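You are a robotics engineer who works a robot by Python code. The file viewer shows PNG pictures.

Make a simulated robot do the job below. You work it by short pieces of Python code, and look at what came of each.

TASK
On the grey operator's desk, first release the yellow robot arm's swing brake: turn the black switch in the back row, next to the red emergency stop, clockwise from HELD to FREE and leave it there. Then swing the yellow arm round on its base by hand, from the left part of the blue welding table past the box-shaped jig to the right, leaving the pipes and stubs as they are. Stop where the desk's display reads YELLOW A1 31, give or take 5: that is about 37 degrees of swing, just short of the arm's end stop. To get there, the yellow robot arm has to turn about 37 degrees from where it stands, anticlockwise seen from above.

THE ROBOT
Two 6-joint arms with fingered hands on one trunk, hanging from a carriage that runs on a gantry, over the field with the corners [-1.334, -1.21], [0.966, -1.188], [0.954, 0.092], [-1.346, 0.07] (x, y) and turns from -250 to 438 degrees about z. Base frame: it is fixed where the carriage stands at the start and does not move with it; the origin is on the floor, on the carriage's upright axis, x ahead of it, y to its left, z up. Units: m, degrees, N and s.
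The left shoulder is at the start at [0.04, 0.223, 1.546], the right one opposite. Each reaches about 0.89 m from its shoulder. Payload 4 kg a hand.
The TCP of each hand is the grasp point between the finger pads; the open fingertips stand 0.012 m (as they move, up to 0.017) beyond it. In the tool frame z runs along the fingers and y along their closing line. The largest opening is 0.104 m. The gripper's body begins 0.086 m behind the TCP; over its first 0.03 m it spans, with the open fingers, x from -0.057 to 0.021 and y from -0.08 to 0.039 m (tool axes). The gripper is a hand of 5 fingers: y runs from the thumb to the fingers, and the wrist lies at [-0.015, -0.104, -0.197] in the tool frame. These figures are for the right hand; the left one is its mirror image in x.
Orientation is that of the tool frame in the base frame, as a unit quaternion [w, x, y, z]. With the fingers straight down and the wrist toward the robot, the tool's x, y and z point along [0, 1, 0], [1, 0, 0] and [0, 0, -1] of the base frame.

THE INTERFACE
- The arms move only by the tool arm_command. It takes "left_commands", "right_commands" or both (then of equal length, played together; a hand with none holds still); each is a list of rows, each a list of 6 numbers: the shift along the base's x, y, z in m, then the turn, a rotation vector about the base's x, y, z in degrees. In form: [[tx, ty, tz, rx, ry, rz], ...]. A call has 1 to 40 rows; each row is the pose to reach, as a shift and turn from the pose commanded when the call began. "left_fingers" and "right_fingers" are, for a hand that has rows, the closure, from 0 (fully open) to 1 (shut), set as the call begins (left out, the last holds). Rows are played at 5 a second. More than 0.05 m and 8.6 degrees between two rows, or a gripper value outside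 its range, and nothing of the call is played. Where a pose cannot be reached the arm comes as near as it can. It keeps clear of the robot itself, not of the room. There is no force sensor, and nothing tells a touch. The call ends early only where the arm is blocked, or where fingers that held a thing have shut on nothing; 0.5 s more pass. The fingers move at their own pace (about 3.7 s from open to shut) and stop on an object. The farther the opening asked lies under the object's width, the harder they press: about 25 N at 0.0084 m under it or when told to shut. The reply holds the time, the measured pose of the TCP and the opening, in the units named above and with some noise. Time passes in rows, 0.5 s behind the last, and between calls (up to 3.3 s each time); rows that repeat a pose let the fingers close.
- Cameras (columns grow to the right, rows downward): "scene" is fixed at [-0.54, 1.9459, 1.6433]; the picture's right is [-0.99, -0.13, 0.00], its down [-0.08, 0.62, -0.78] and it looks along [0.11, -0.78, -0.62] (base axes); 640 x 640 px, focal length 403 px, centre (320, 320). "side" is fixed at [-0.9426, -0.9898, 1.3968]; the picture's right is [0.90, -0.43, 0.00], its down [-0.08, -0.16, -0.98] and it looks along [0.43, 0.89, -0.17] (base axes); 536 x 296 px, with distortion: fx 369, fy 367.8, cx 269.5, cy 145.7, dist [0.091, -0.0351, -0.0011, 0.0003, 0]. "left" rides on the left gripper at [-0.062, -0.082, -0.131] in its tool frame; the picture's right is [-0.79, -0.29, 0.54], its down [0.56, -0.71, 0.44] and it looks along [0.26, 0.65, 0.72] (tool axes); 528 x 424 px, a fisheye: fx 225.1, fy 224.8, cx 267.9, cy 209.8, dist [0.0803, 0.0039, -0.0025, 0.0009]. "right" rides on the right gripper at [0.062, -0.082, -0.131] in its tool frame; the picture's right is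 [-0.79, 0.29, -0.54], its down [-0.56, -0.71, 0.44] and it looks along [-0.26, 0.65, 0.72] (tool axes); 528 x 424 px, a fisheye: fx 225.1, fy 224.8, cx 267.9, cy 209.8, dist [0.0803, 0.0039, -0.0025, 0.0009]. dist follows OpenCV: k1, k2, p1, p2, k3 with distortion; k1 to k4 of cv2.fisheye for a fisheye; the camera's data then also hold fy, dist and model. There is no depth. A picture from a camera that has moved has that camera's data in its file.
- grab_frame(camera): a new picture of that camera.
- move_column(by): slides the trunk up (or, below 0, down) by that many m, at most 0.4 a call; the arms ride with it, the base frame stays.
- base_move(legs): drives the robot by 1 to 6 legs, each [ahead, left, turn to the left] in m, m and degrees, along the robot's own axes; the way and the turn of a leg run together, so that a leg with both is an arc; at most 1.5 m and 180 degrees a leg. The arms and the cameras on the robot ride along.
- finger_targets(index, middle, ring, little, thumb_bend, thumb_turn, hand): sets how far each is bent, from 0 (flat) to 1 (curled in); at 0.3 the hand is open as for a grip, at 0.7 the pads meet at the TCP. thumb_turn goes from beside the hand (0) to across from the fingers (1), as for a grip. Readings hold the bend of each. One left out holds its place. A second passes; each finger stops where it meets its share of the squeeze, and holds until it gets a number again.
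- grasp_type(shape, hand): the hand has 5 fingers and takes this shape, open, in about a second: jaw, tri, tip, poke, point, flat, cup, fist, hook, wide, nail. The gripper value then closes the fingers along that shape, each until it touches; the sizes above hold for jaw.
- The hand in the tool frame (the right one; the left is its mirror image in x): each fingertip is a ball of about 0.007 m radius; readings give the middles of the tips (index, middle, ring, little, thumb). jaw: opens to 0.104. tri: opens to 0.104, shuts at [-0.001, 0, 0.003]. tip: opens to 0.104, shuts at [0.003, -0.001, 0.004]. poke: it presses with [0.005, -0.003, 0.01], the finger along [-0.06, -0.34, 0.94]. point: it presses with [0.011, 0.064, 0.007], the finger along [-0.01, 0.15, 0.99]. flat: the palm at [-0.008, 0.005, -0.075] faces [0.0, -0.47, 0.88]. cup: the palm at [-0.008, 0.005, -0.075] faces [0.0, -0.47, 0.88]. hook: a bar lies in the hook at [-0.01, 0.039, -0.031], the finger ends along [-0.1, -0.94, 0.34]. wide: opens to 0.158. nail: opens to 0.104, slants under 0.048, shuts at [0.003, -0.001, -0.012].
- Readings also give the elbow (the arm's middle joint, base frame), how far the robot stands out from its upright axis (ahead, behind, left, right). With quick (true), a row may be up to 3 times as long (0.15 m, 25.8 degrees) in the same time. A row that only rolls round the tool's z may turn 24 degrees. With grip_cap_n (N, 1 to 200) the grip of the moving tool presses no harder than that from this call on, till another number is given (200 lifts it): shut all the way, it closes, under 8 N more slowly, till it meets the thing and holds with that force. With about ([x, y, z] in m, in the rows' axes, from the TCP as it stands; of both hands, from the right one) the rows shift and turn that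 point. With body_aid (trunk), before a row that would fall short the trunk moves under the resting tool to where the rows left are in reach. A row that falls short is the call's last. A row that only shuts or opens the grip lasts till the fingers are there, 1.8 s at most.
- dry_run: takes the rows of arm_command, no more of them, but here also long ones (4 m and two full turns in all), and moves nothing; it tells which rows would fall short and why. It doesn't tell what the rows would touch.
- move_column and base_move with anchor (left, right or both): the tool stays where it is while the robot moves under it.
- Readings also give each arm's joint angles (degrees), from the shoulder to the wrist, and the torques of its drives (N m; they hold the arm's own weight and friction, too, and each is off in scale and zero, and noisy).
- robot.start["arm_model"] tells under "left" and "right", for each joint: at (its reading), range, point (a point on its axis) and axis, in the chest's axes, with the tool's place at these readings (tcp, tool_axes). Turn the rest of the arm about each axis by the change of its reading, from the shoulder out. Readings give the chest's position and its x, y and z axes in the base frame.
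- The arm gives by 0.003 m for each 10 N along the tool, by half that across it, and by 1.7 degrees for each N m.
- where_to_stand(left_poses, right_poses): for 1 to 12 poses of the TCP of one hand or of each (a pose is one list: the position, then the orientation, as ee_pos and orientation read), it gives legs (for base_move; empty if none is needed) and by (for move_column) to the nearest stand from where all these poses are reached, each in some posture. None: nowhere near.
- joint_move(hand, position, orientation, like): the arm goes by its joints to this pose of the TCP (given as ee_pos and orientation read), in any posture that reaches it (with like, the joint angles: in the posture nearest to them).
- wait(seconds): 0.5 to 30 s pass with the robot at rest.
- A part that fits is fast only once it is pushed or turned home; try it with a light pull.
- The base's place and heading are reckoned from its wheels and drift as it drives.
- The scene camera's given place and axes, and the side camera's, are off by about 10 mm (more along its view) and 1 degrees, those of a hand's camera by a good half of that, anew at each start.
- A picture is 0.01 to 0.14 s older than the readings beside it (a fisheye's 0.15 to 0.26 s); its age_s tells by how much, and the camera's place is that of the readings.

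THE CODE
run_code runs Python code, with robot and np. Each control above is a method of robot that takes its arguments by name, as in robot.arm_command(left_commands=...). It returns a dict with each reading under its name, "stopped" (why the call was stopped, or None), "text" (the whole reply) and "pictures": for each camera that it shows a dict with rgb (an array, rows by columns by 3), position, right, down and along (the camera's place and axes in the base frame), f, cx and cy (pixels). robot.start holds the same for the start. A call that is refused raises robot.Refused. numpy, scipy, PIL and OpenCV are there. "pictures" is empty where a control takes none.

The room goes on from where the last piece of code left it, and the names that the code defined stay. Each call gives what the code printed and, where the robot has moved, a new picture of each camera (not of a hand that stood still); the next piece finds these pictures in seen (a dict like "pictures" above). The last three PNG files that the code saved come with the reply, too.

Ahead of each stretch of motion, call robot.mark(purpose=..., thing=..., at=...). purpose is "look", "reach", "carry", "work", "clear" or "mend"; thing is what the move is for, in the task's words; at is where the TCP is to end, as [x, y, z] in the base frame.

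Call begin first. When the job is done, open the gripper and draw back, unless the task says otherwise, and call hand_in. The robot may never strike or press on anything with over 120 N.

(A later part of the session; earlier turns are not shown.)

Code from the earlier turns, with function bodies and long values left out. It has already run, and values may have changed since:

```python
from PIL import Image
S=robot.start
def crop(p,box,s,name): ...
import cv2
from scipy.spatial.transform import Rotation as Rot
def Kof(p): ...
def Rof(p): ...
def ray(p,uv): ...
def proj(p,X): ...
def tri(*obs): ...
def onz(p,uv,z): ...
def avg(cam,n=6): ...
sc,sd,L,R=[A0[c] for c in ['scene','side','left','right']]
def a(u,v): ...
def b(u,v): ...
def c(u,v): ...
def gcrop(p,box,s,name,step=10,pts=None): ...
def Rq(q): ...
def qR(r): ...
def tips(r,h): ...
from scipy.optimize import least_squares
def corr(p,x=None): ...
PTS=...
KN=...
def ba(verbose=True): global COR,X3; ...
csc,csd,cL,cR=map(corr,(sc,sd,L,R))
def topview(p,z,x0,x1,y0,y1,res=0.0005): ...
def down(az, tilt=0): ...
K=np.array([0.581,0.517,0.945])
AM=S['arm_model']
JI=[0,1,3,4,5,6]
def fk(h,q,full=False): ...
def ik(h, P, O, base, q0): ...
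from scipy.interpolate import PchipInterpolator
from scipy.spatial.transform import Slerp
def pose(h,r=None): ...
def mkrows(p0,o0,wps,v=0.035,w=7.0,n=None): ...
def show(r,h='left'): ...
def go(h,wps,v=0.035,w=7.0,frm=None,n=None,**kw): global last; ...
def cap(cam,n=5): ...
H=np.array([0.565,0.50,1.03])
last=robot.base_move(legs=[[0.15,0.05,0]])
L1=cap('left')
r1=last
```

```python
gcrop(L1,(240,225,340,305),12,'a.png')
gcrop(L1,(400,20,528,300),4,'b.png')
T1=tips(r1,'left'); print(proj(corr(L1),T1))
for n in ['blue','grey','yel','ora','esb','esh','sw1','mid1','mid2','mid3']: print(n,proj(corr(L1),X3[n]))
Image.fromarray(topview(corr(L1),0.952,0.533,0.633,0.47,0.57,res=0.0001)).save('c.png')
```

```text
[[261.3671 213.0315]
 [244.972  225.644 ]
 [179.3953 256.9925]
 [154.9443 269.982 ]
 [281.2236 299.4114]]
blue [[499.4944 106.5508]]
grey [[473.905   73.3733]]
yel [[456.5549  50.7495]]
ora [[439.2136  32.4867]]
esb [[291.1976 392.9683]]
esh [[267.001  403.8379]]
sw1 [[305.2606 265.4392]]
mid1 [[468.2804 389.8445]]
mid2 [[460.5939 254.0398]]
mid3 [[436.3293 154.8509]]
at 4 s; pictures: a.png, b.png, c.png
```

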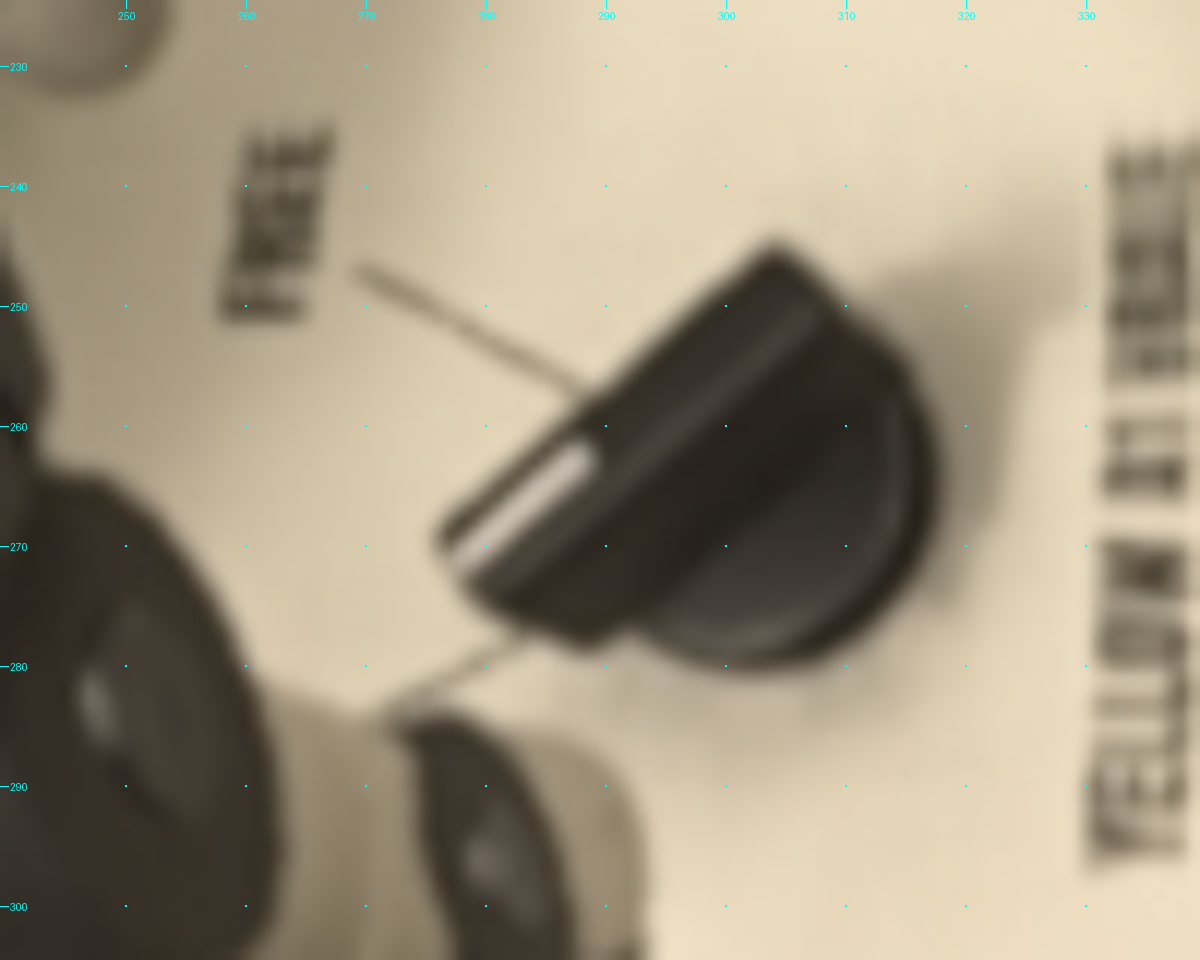

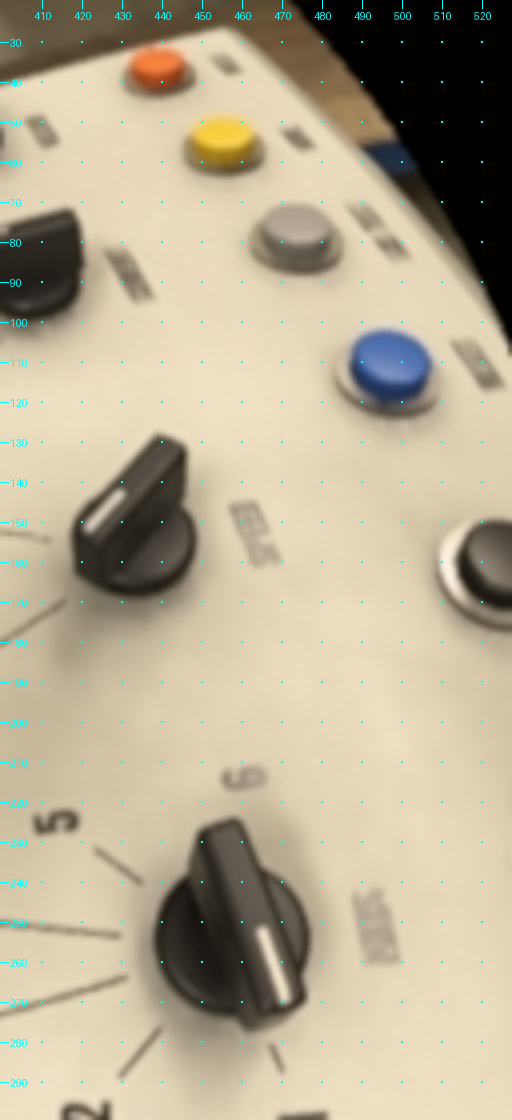

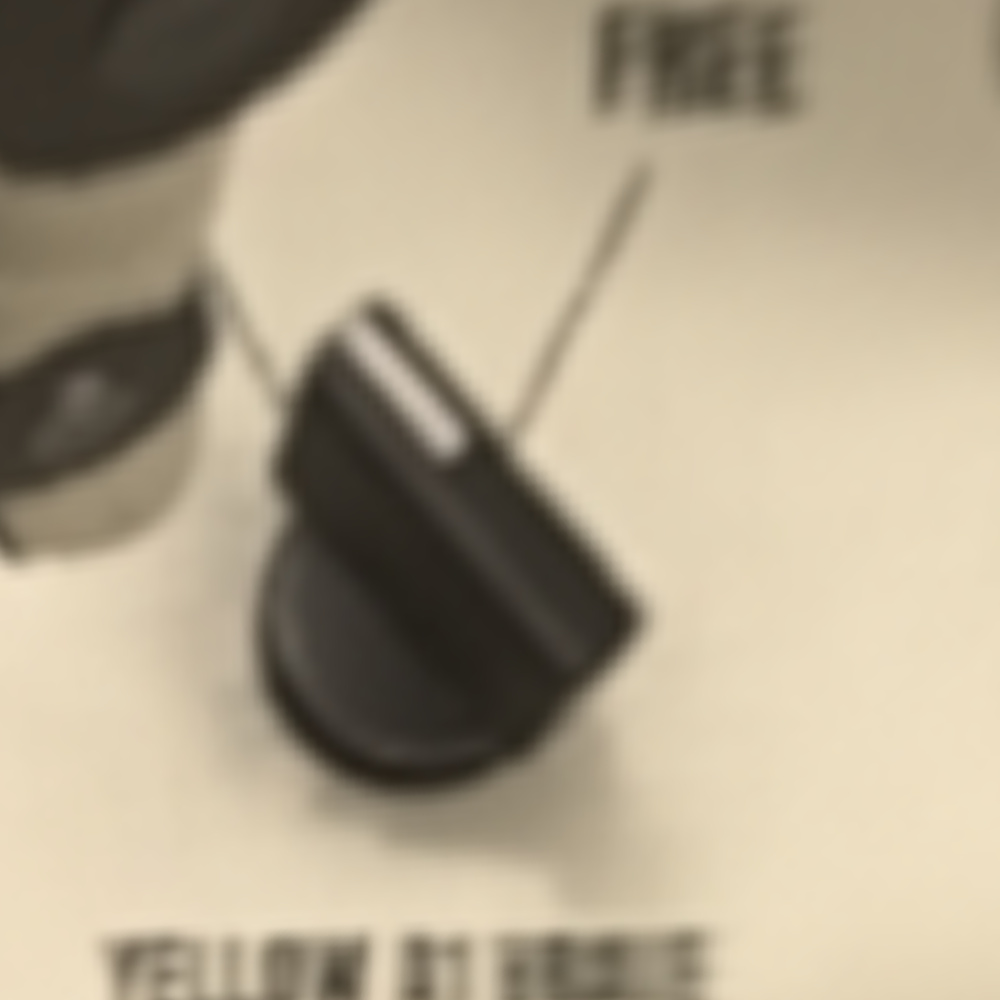

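```python
for n,uv in dict(blue=(497.3,108.3),grey=(474,75.3),yel=(455.8,52.5),ora=(439,34.3),sw1=(301.3,264.5),mid2=(457.5,254.3),mid3=(433.5,154)).items(): PTS[n].append((L1,uv))
PTS['esb'].append((L1,tuple(proj(corr(L1),[0.38+115*.0005,0.7-350*.0005,0.918])[0])))
PTS['sw1top']=[(L1,(291.8,259.8)),(sc,(92.3,214.0)),(sd,(399,159.6))]
PTS['mid3top']=[(L1,(432.3,140.8)),(R,(66,53)),(sc,(87.5,197)),(sd,(440.3,163.2))]
PTS['mid2top']=[(L1,(463,248)),(sd,(423.5,165.6)),(sc,(113.8,199))]
KN+=[(L1,(262,212.5),T1[0],2),(L1,(244.7,224.5),T1[1],2),(L1,(281.5,298),T1[4],2)]
ba()
csc,csd,cL,cR=map(corr,(sc,sd,L,R))
z=X3['sw1top'][2]; p1=onz(corr(L1),(277.8,271.2),z);p2=onz(corr(L1),(305.7,247.5),z);print(p1,p2,np.degrees(np.arctan2(*(p1-p2)[1::-1])))
```

```text
scene [ 0.2049 -0.357  -0.047 ] [ 0.0026  0.0003 -0.0039]
side [ 0.2105 -0.0517 -0.433 ] [ 0.0008 -0.0025 -0.0043]
left [-0.0661 -0.4324 -0.0036] [ 0.0015  0.0025 -0.0024]
right [-0.0787  0.2386 -0.3805] [-0.0031 -0.0003 -0.0045]
green [0.4312 0.2508 0.9282] [0.2, 0.0]
minus [0.5139 0.2512 0.9284] [0.6, 0.4, 0.3]
plus [0.5935 0.252  0.9287] [0.4, 0.4, 0.3, 0.1]
black [0.6734 0.2523 0.9278] [0.1, 0.5, 0.2, 0.1]
blue [0.7543 0.2535 0.9278] [0.4, 0.2, 0.1, 0.2, 0.1]
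grey [0.8296 0.254  0.9275] [0.4, 0.3, 0.2]
yel [0.898  0.2546 0.9288] [0.1, 0.2, 0.1, 0.0]
ora [0.9743 0.2555 0.9287] [0.4, 0.2, 0.1, 0.1]
esb [0.4362 0.5232 0.9186] [0.2, 0.3, 0.0]
esh [0.4345 0.5243 0.9618] [0.2, 0.3]
sw1 [0.5812 0.5209 0.9265] [0.4, 0.4, 0.1]
mid1 [0.4633 0.3539 0.926 ] [0.2, 0.3]
mid2 [0.5821 0.3548 0.9253] [0.4, 0.2, 0.1, 0.1]
mid3 [0.703  0.3552 0.9237] [0.6, 0.1, 1.0, 0.7]
stub [-0.8764  0.5092  0.7171] [0.0, 0.0]
hole [-0.8765  0.4097  0.664 ] [0.3, 0.3]
j1 [-0.8125  0.362   0.661 ] [0.0, 0.0]
j2 [-0.9395  0.3648  0.6647] [0.2, 0.2]
j3 [-0.9407  0.5637  0.6635] [0.0, 0.0]
j4 [-0.8121  0.5608  0.6606] [0.2, 0.2]
motor1 [-0.9061  1.365   0.5875] [0.1, 0.2]
bolt [-0.9469  1.004   1.1977] [0.2, 0.3]
oct1 [-1.0004  0.9948  1.2875] [0.2, 0.5]
oct2 [-1.0719  0.9957  1.2858] [0.0, 0.1]
motor2 [-0.8563  1.1621  0.5033] [0.0, 0.1]
sw1top [0.5803 0.5207 0.9515] [0.0, 0.1, 0.2]
mid3top [0.7019 0.3571 0.9508] [0.3, 0.3, 0.4, 0.0]
mid2top [0.5806 0.3544 0.95  ] [0.0, 0.3, 0.3]
[[0.5, 0.3], [0.5, -0.3], [0.3, 0.3], [0.0, 0.1], [0.1, -0.4], [0.7, 0.3], [0.4, 0.1], [0.0, 0.3], [0.0, -0.3], [-1.7, -2.6], [-0.7, -0.2], [0.3, 0.3], [-0.6, -0.2]]
[0.5675 0.5366 0.9515] [0.5935 0.5053 0.9515] 129.7076615813841
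at 4 s; pictures: none, as the robot has not moved
```

```python
K=np.array([0.581,0.521,0.943])
robot.mark(purpose='reach',thing='black brake switch next to the red emergency stop',at=K.tolist())
go('left',[(K+[0,0,0.045],down(40)),(K,down(40))],v=0.016,w=4,left_fingers=0.6)
L2=cap('left'); gcrop(L2,(200,170,350,320),7,'a.png',pts=None)
s2=cap('side'); gcrop(s2,(365,130,435,180),14,'b.png')
s3=cap('scene'); gcrop(s3,(65,175,135,235),14,'c.png')
```

```text
t 6.6 stopped None base [0.1508, 0.0521, 0.1] [0.1496, 0.052, 1.5458]
   left ee_pos [0.5816, 0.5202, 0.9441]
   left orientation [-0.001, 0.423, 0.906, -0.001]
   left opening 0.0406
   left bend [0.54, 0.54, 0.95, 0.96, 0.56, 1.0]
   left fingertips [[-0.008, 0.028, 0.0041], [0.0099, 0.0274, 0.004], [0.0258, -0.0067, -0.056], [0.0425, -0.0105, -0.0616], [0.0002, -0.0275, 0.0033]]
   left joint angles [-3.8, 18.1, 0.0, 78.4, -10.0, -47.8, 50.5]
   left joint torques [7.92, 7.28, -0.21, 5.46, -1.37, 0.43, 0.07]
   left elbow [0.1985, 0.3796, 1.2162]
at 7 s; pictures: scene, left, side, a.png, b.png, c.png
```

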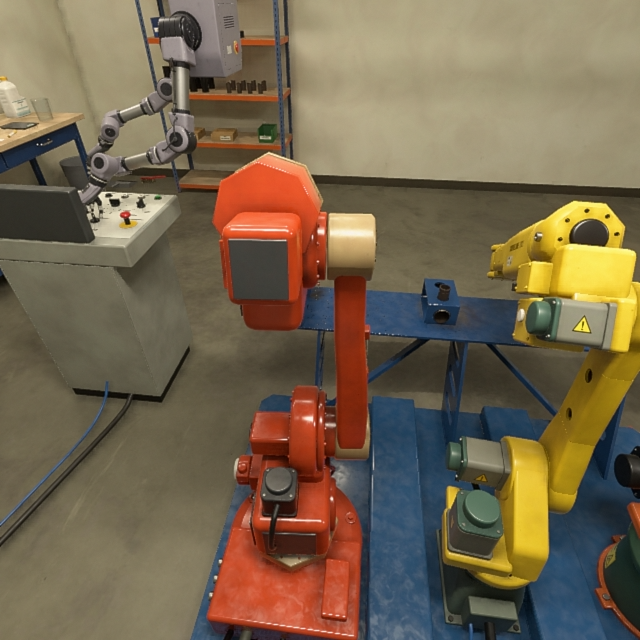

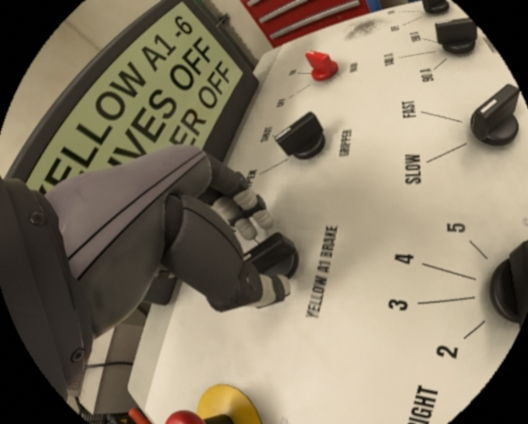

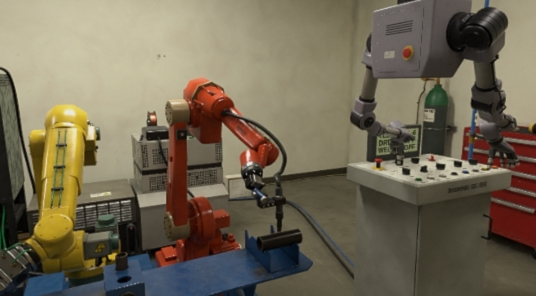

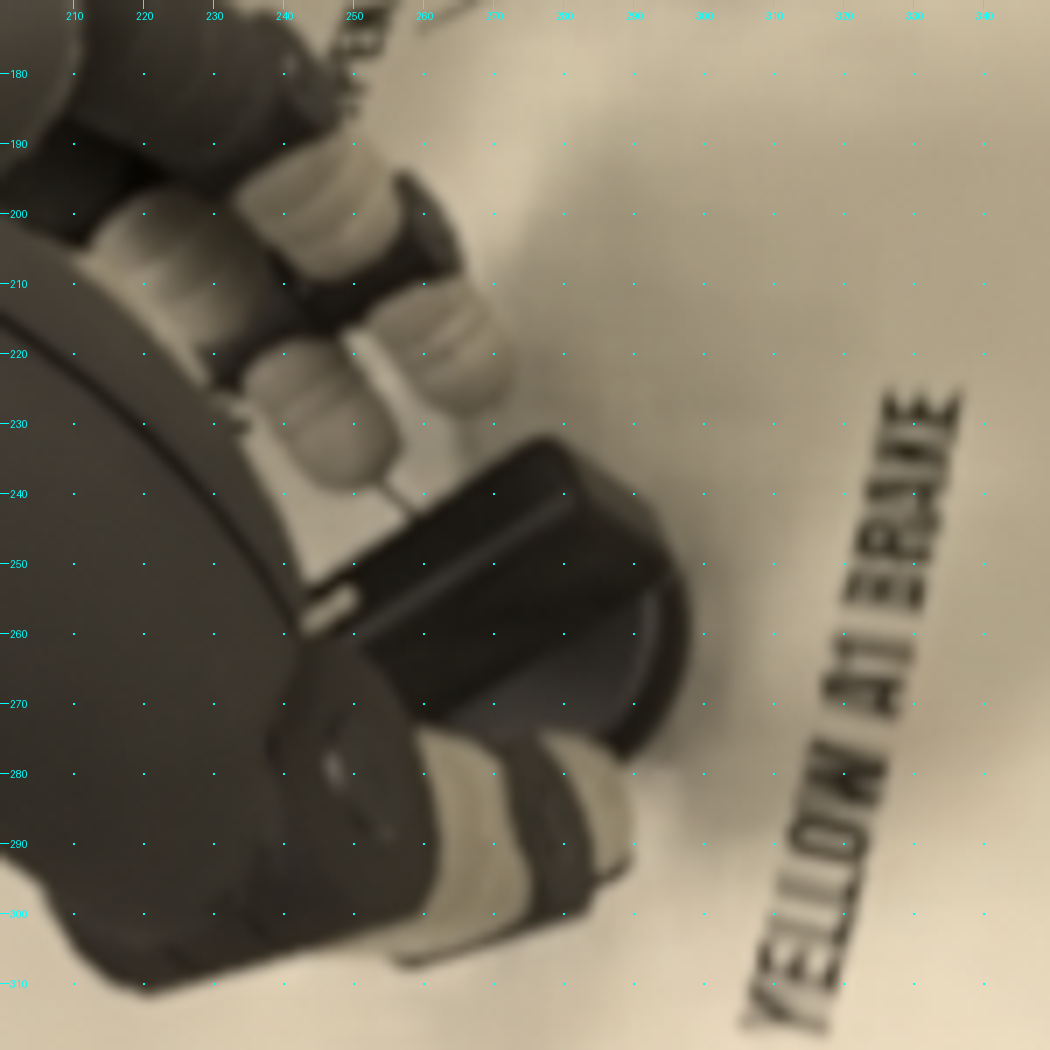

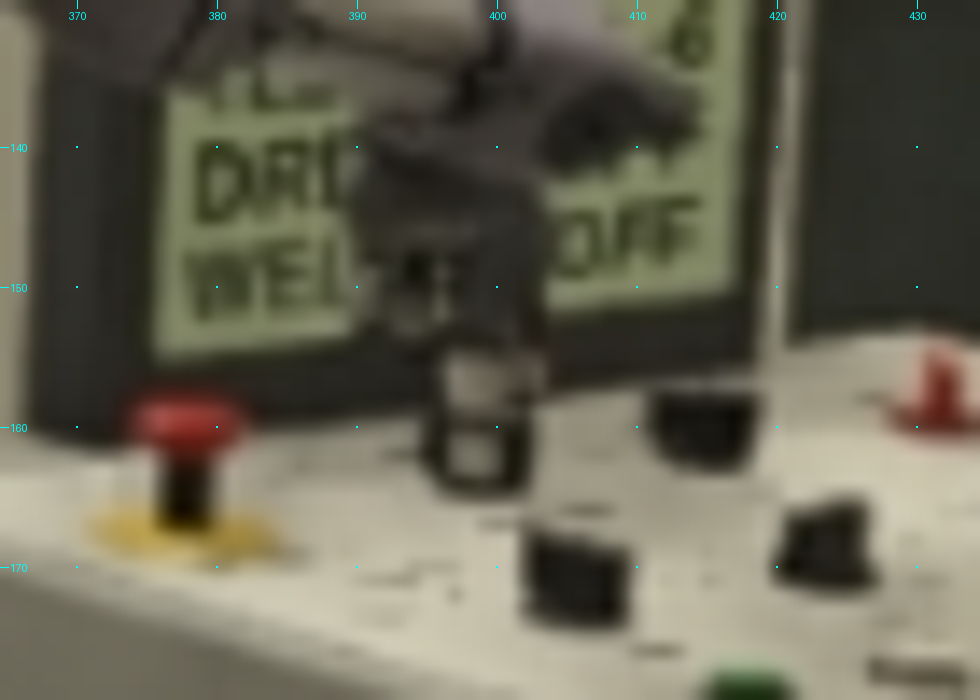

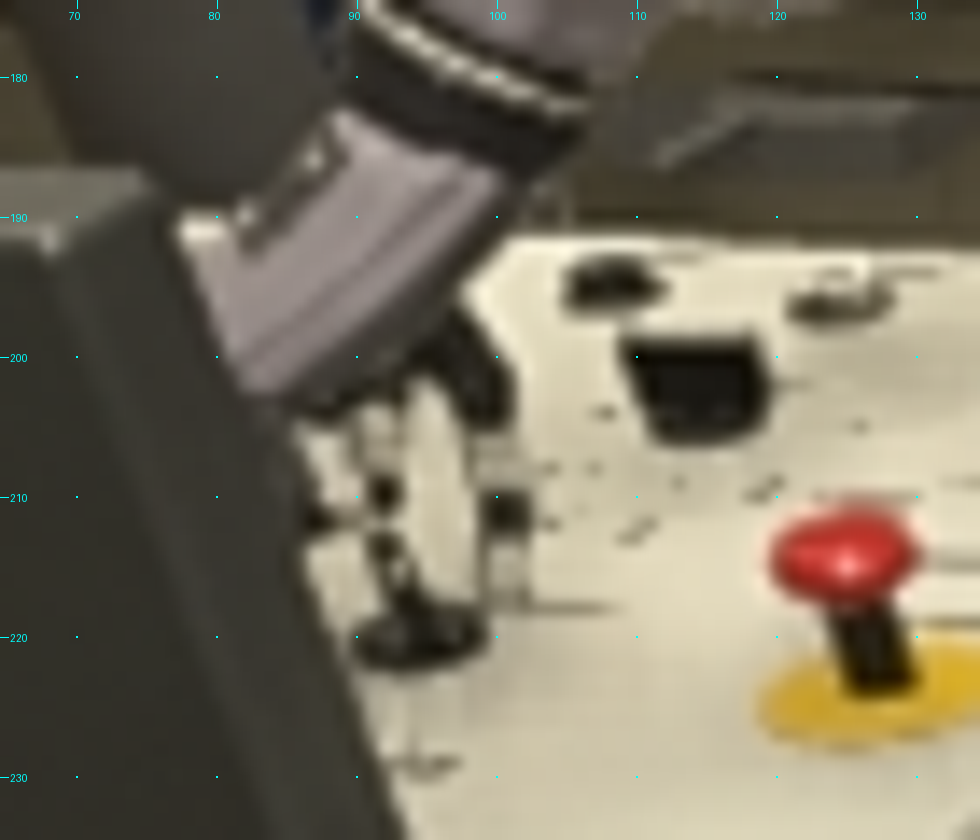

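```python
o,d=ray(csc,(75.5,186.7))
for y in [0.645,0.658,0.67]: print(o+d*(y-o[1])/d[1])
print('foot',onz(csc,(94,238),0.918))
print('top right',tri((csd,(420.5,124.3)),(cL,(97.3,118.5)),(corr(L1),(192,55))))
base=(0.1496,0.052,0,1.546); q=last['left_joint angles']
pw=fk('left',q,True)[2]+[base[0],base[1],base[3]]
for az in [40,20,0,-20,-40,-48]:
    q,e=ik('left',K,down(az),base,q); pts=fk('left',q,True)[2]+[base[0],base[1],base[3]]
    ax=np.cross(pts[5]-pts[4],pts[6]-pts[5]); print(az,q.round(0),round(e,1),pts[3],pts[5],ax/np.linalg.norm(ax))
gcrop(s2,(345,70,435,180),10,'b.png',pts=pw)
gcrop(s3,(60,120,210,230),8,'c.png',pts=pw)
```

```text
[0.5088 0.645  1.1141]
[0.4983 0.658  1.1194]
[0.4886 0.67   1.1243]
foot [0.5034 0.6568 0.918 ]
top right (array([0.8889, 0.6611, 1.1121]), [0.0077, 0.0018, 0.0014])
40 [ -4.  18.   0.  79. -10. -48.  51.] 0.0 [0.1971 0.382  1.2177] [0.4913 0.4654 1.1402] [-0.2682  0.9187  0.2899]
20 [ -6.  23.   0.  81.   8. -41.  25.] 0.0 [0.1864 0.4086 1.2275] [0.4777 0.4994 1.1402] [-0.3384  0.941   0.0025]
0 [ -6.  28.   0.  81.  33. -40.  -6.] 0.0 [0.1896 0.4377 1.2413] [0.4765 0.5361 1.1402] [-0.4153  0.854  -0.3133]
-20 [ -2.  33.   0.  77.  56. -46. -38.] 0.0 [0.2087 0.4616 1.256 ] [0.488  0.5709 1.1402] [-0.4881  0.6967 -0.5256]
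-40 [  5.  35.   0.  69.  70. -58. -66.] 0.0 [0.2439 0.4706 1.2666] [0.5106 0.5997 1.1402] [-0.5581  0.5731 -0.6001]
-48 [  9.  34.   0.  64.  72. -63. -76.] 0.0 [0.2623 0.4698 1.2702] [0.5223 0.6087 1.1402] [-0.5872  0.5428 -0.6005]
at 7 s; pictures: b.png, c.png
```

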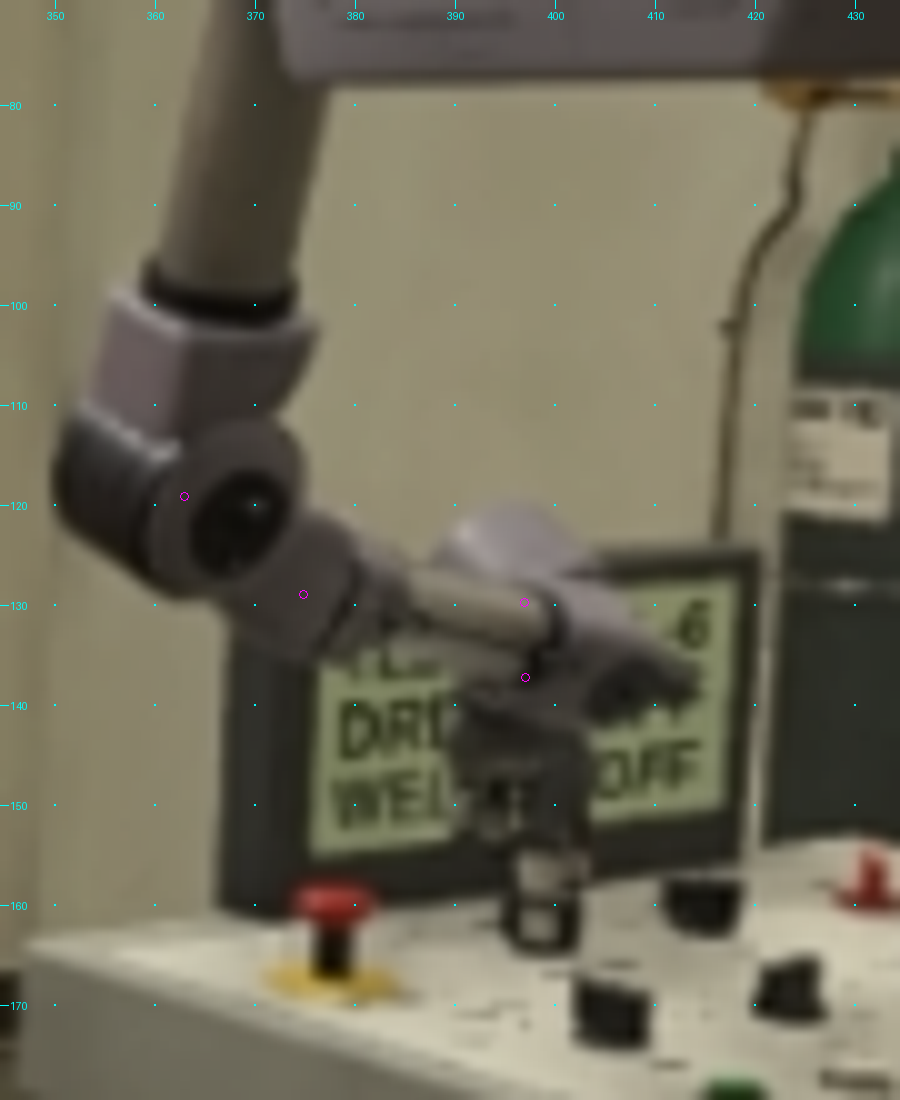

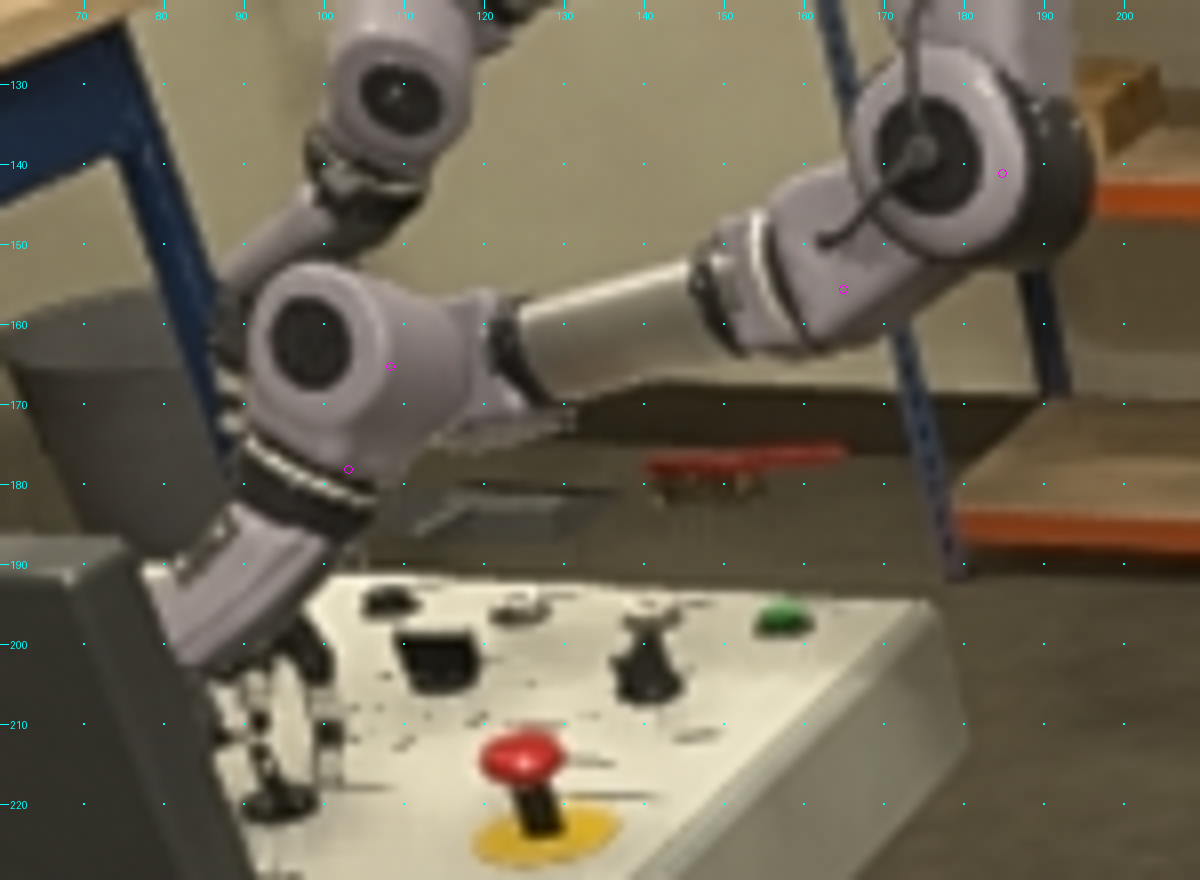

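```python
ax=np.array([-0.2682,0.9187,0.2899])
for s in [.05,.06,.07,.08]: print(s,proj(csc,pw[5]+ax*s))
def ori(az,lean=0,tilt=0): return down(az,tilt)*Rot.from_euler('y',lean,degrees=True)
def boxd(P,lo,hi): return np.linalg.norm(np.maximum(0,np.maximum(np.array(lo)-P,P-np.array(hi))),axis=-1)
for lean,tilt in [(0,0),(8,0),(12,0),(15,0)]:
    q=last['left_joint angles']; out=[]
    for az in [40,20,0,-20,-40,-50]:
        q,e=ik('left',K,ori(az,lean,tilt),base,q); pts=fk('left',q,True)[2]+[base[0],base[1],base[3]]
        ax=np.cross(pts[5]-pts[4],pts[6]-pts[5]); ax/=np.linalg.norm(ax)
        seg=pts[5]+np.linspace(0,0.07,8)[:,None]*ax
        out.append((az,round(e,1),round(boxd(seg,[.5,.657,.9],[.9,.7,1.12]).min()-0.04,3)))
    print(lean,tilt,[tuple(map(float,o)) for o in out],q.round(0))
```

```text
0.05 [[100.0315 163.7235]]
0.06 [[ 99.0899 163.743 ]]
0.07 [[ 98.1368 163.7627]]
0.08 [[ 97.1719 163.7827]]
0 0 [(40.0, 0.0, 0.096), (20.0, 0.0, 0.065), (0.0, 0.0, 0.041), (-20.0, 0.0, 0.019), (-40.0, 0.0, -0.008), (-50.0, 0.0, -0.023)] [ 10.  34.   0.  63.  72. -65. -78.]
8 0 [(40.0, 0.0, 0.119), (20.0, 0.0, 0.087), (0.0, 0.0, 0.058), (-20.0, 0.0, 0.037), (-40.0, 0.0, 0.014), (-50.0, 0.0, 0.0)] [  3.  35.   0.  72.  70. -56. -77.]
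12 0 [(40.0, 0.0, 0.131), (20.0, 0.0, 0.099), (0.0, 0.0, 0.069), (-20.0, 0.0, 0.047), (-40.0, 0.0, 0.025), (-50.0, 0.0, 0.013)] [ -0.  35.   0.  75.  68. -52. -77.]
15 0 [(40.0, 0.0, 0.14), (20.0, 0.0, 0.109), (0.0, 0.0, 0.077), (-20.0, 0.0, 0.055), (-40.0, 0.0, 0.034), (-50.0, 0.0, 0.022)] [ -2.  35.   0.  77.  67. -49. -78.]
at 7 s; pictures: none, as the robot has not moved
```

```python
p0,o0=pose('left')
rows=mkrows(p0,o0,[(K,ori(40,14))],n=3); rows+=[rows[-1]]*5
last=robot.arm_command(left_commands=rows,left_fingers=1.0); show(last)
L3=cap('left'); gcrop(L3,(200,170,350,320),7,'a.png')
```

```text
t 8.7 stopped None base [0.1508, 0.0521, 0.1] [0.1495, 0.0519, 1.5458]
   left ee_pos [0.5804, 0.5208, 0.9419]
   left orientation [-0.111, 0.421, 0.899, 0.053]
   left opening 0.0131
   left bend [0.64, 0.7, 1.0, 1.0, 0.63, 1.0]
   left fingertips [[-0.0071, 0.0161, 0.003], [0.0099, 0.0075, 0.0026], [0.026, -0.0073, -0.0618], [0.0421, -0.0096, -0.0671], [0.0003, -0.0166, 0.0026]]
   left joint angles [1.2, 13.0, 0.0, 72.7, -25.0, -55.3, 48.2]
   left joint torques [9.14, 5.88, -0.27, 4.94, -1.35, 0.43, 0.09]
   left elbow [0.2258, 0.3504, 1.2119]
at 9 s; pictures: scene, left, side, a.png
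```

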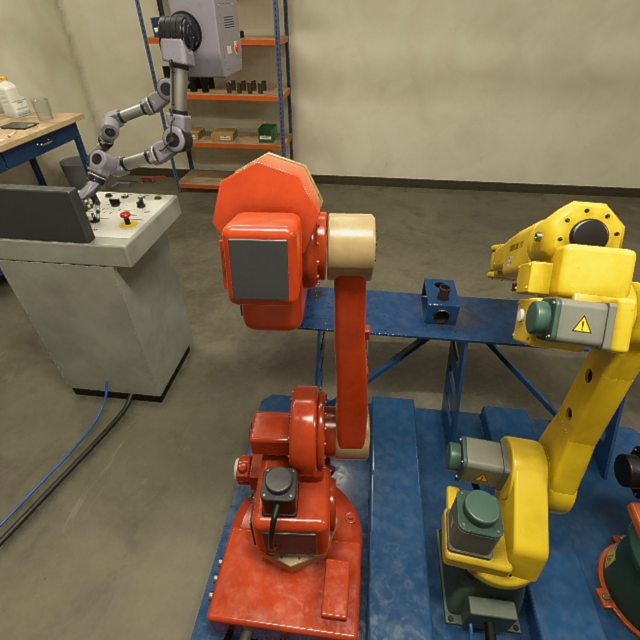

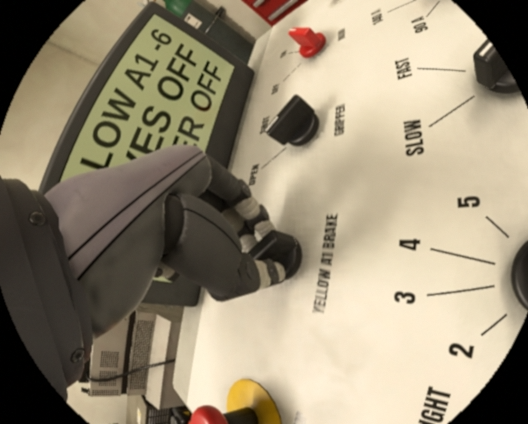

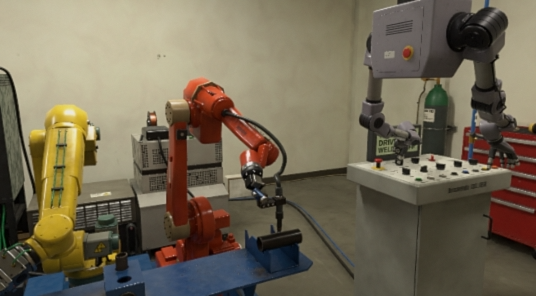

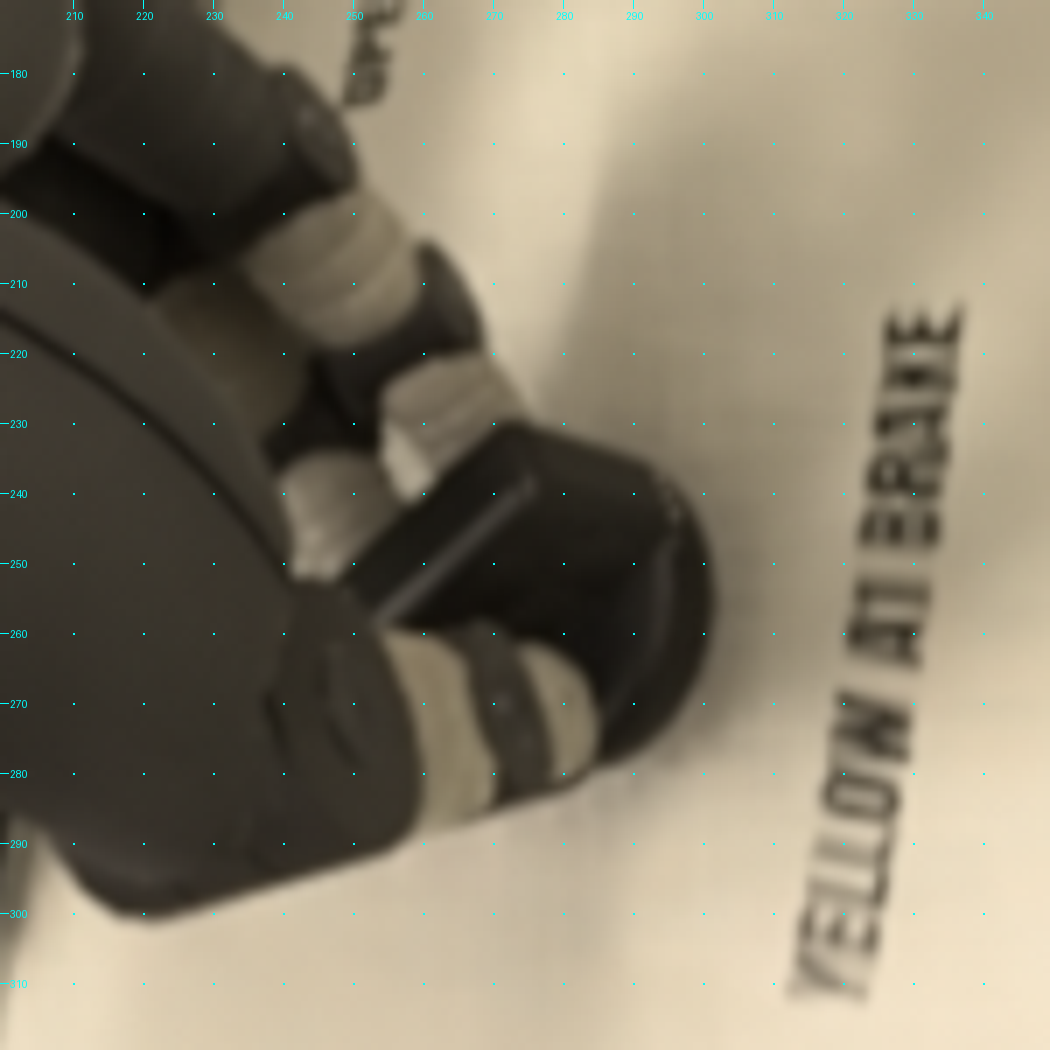

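```python
def wing(p,uv1,uv2,z=0.9505):
    a=onz(corr(p),uv1,z);b=onz(corr(p),uv2,z); return a,b,np.degrees(np.arctan2(*(a-b)[1::-1]))
print(wing(L2,(251,261),(280,241)),wing(L3,(254.5,257.5),(275,239)))
robot.mark(purpose='work',thing='black brake switch, from HELD to FREE',at=K.tolist())
u=np.arange(1,15)/14; u=0.55*u+0.45*(3*u**2-2*u**3)
rows=[[0,0,0,0,0,-80*x] for x in u]
print(robot.dry_run(left_commands=rows)['text'])
last=robot.arm_command(left_commands=rows); show(last)
L4=cap('left'); gcrop(L4,(200,170,350,320),7,'a.png')
Image.fromarray(topview(corr(L4),0.951,0.48,0.68,0.42,0.62,res=0.0002)).save('b.png')
s3=cap('scene'); gcrop(s3,(40,140,160,245),9,'c.png')
```

```text
(array([0.5709, 0.5212, 0.9505]), array([0.5881, 0.5021, 0.9505]), np.float64(132.20717437514327)) (array([0.576 , 0.5201, 0.9505]), array([0.5904, 0.5029, 0.9505]), np.float64(129.87444962744487))
every row is in reach
left fingertips at the last pose, as now bent (base frame): [[0.589, 0.506, 0.937], [0.593, 0.524, 0.942], [0.582, 0.534, 1.008], [0.589, 0.546, 1.017], [0.569, 0.533, 0.939]]
t 11.9 stopped None base [0.1508, 0.0521, 0.1] [0.1489, 0.0503, 1.5451]
   left ee_pos [0.582, 0.5184, 0.9423]
   left orientation [-0.045, 0.901, 0.418, 0.112]
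   left opening 0.0131
   left bend [0.63, 0.7, 1.0, 1.0, 0.63, 1.0]
   left fingertips [[-0.0076, 0.016, 0.0045], [0.01, 0.0091, 0.0018], [0.0273, -0.0048, -0.0648], [0.0432, -0.0065, -0.0707], [0.0001, -0.015, 0.0034]]
   left joint angles [-4.2, 33.1, 0.0, 79.8, 60.0, -44.1, -64.1]
   left joint torques [7.81, 11.35, -0.29, 3.06, -1.27, 0.59, -0.1]
   left elbow [0.1943, 0.4628, 1.255]
at 12 s; pictures: scene, left, side, a.png, b.png, c.png
```

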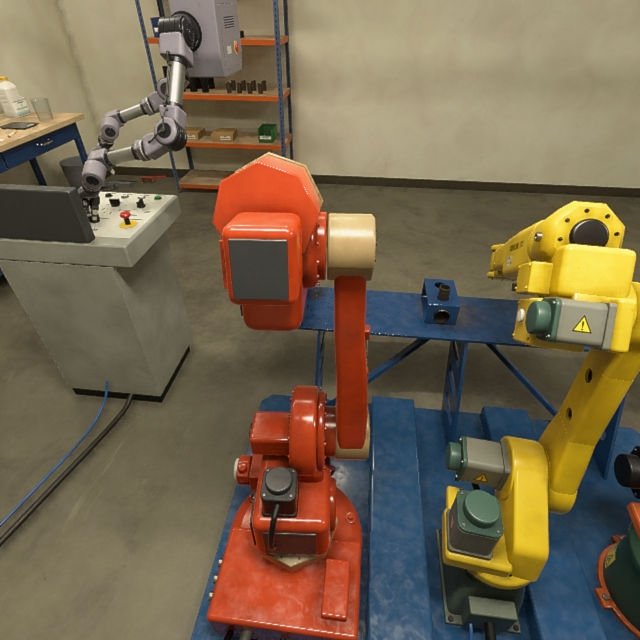

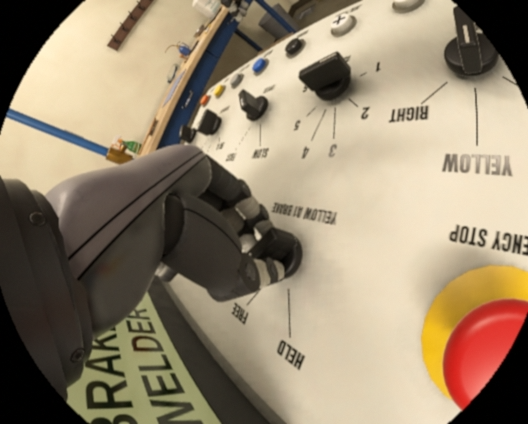

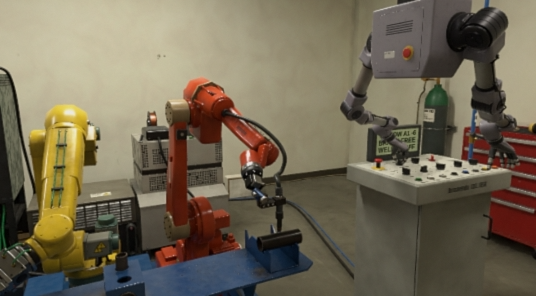

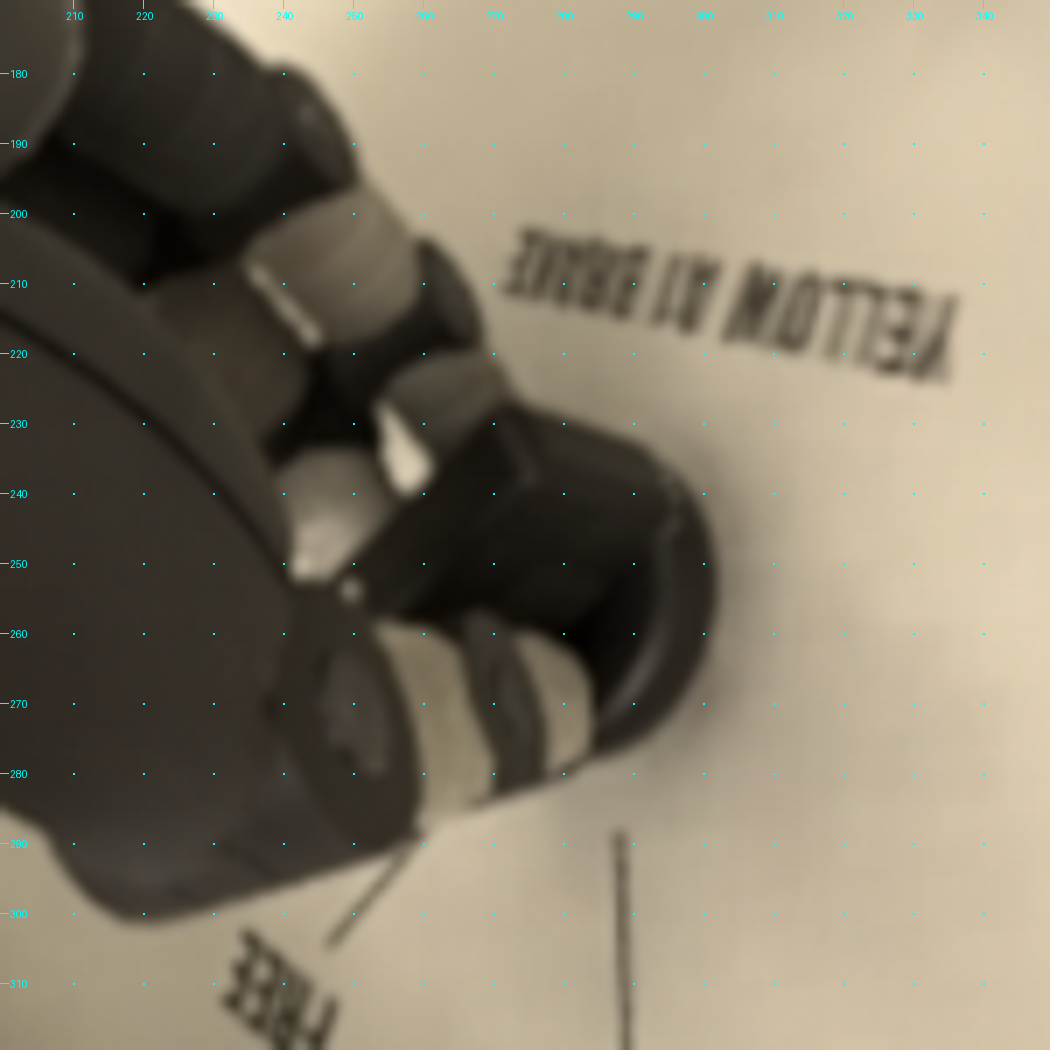

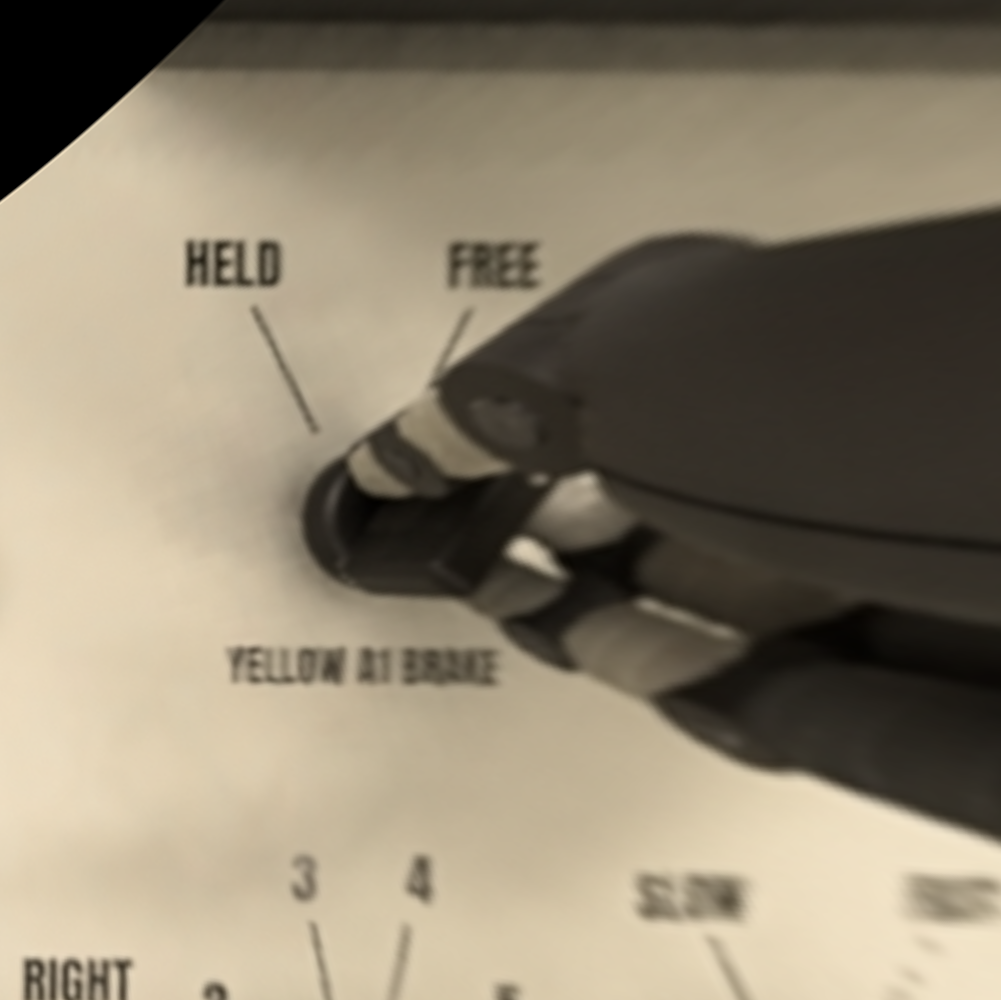

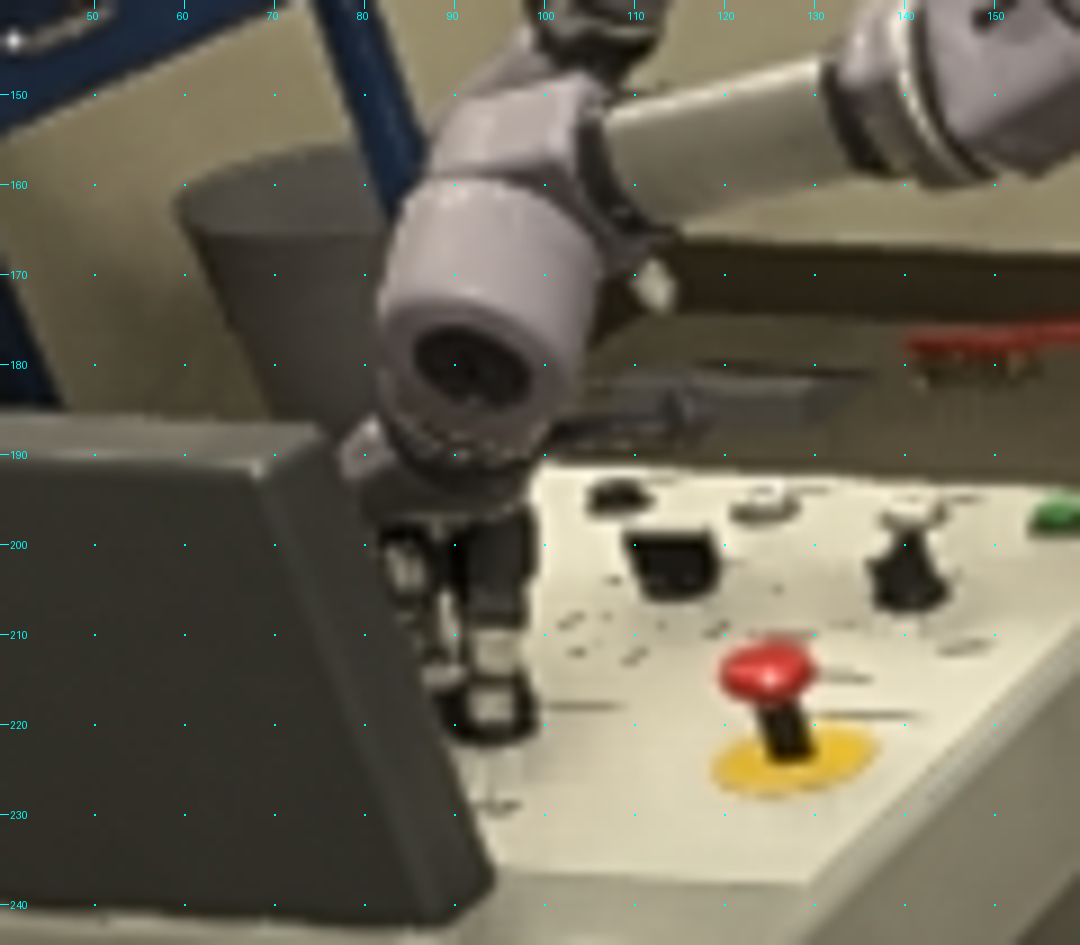

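```python
for z in [0.05,0.1,0.15,0.2]:
    c1,c2,c3=[onz(csc,uv,z) for uv in [(436,529),(520.5,632),(445,622.5)]]
    print(z,(c1+c2)/2,c1,c2,c3)
print('wrist top',tri((csc,(490.5,247)),(csd,(72.5,224))))
for uv in [(53,226.5),(33.5,230),(72.5,224)]:
    o,d=ray(csd,uv); print(uv,[o+d*(y-o[1])/d[1] for y in (0.44,0.47,0.5)])
for uv in [(0,250),(0,290),(25,241),(20,270)]:
    o,d=ray(csd,uv); print(uv,[o+d*(y-o[1])/d[1] for y in (0.35,0.45)])
print('orange')
for uv in [(278,153),(252,190),(286,160),(279,232),(302,235),(313,262)]:
    o,d=ray(csd,uv); print(uv,[o+d*(y-o[1])/d[1] for y in (0.3,0.46)])
gcrop(sc,(540,250,640,640),3,'a.png',step=20)
gcrop(sd,(0,40,100,296),5,'b.png',step=20)
s2=cap('side'); gcrop(s2,(365,110,435,180),14,'c.png')
```

```text
0.05 [-1.0191  1.3322  0.05  ] [-0.8992  1.1851  0.05  ] [-1.1391  1.4792  0.05  ] [-0.9004  1.4849  0.05  ]
0.1 [-1.0042  1.3515  0.1   ] [-0.888   1.2091  0.1   ] [-1.1205  1.4939  0.1   ] [-0.8892  1.4994  0.1   ]
0.15 [-0.9893  1.3708  0.15  ] [-0.8768  1.233   0.15  ] [-1.1018  1.5086  0.15  ] [-0.878  1.514  0.15 ]
0.2 [-0.9744  1.3901  0.2   ] [-0.8657  1.2569  0.2   ] [-1.0831  1.5233  0.2   ] [-0.8668  1.5285  0.2   ]
wrist top (array([-1.0252,  0.4659,  0.8885]), [0.0012, 0.001])
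(53, 226.5) [array([-1.0819,  0.44  ,  0.9003]), array([-1.0847,  0.47  ,  0.8898]), array([-1.0876,  0.5   ,  0.8794])]
(33.5, 230) [array([-1.1368,  0.44  ,  0.8989]), array([-1.1409,  0.47  ,  0.8885]), array([-1.1449,  0.5   ,  0.878 ])]
(72.5, 224) [array([-1.0247,  0.44  ,  0.898 ]), array([-1.0264,  0.47  ,  0.8875]), array([-1.0281,  0.5   ,  0.877 ])]
(0, 250) [array([-1.2127,  0.35  ,  0.884 ]), array([-1.2327,  0.45  ,  0.8456])]
(0, 290) [array([-1.2249,  0.35  ,  0.7552]), array([-1.2458,  0.45  ,  0.7072])]
(25, 241) [array([-1.1493,  0.35  ,  0.8991]), array([-1.1646,  0.45  ,  0.8618])]
(20, 270) [array([-1.1702,  0.35  ,  0.807 ]), array([-1.1871,  0.45  ,  0.7629])]
orange
(278, 153) [array([-0.2852,  0.3   ,  1.1083]), array([-0.2037,  0.46  ,  1.0722])]
(252, 190) [array([-0.4006,  0.3   ,  0.97  ]), array([-0.3335,  0.46  ,  0.9169])]
(286, 160) [array([-0.2488,  0.3   ,  1.0758]), array([-0.1628,  0.46  ,  1.0357])]
(279, 232) [array([-0.2819,  0.3   ,  0.772 ]), array([-0.2001,  0.46  ,  0.6943])]
(302, 235) [array([-0.171 ,  0.3   ,  0.7371]), array([-0.0755,  0.46  ,  0.6551])]
(313, 262) [array([-0.1142,  0.3   ,  0.6004]), array([-0.0116,  0.46  ,  0.5015])]
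at 12 s; pictures: a.png, b.png, c.png
```

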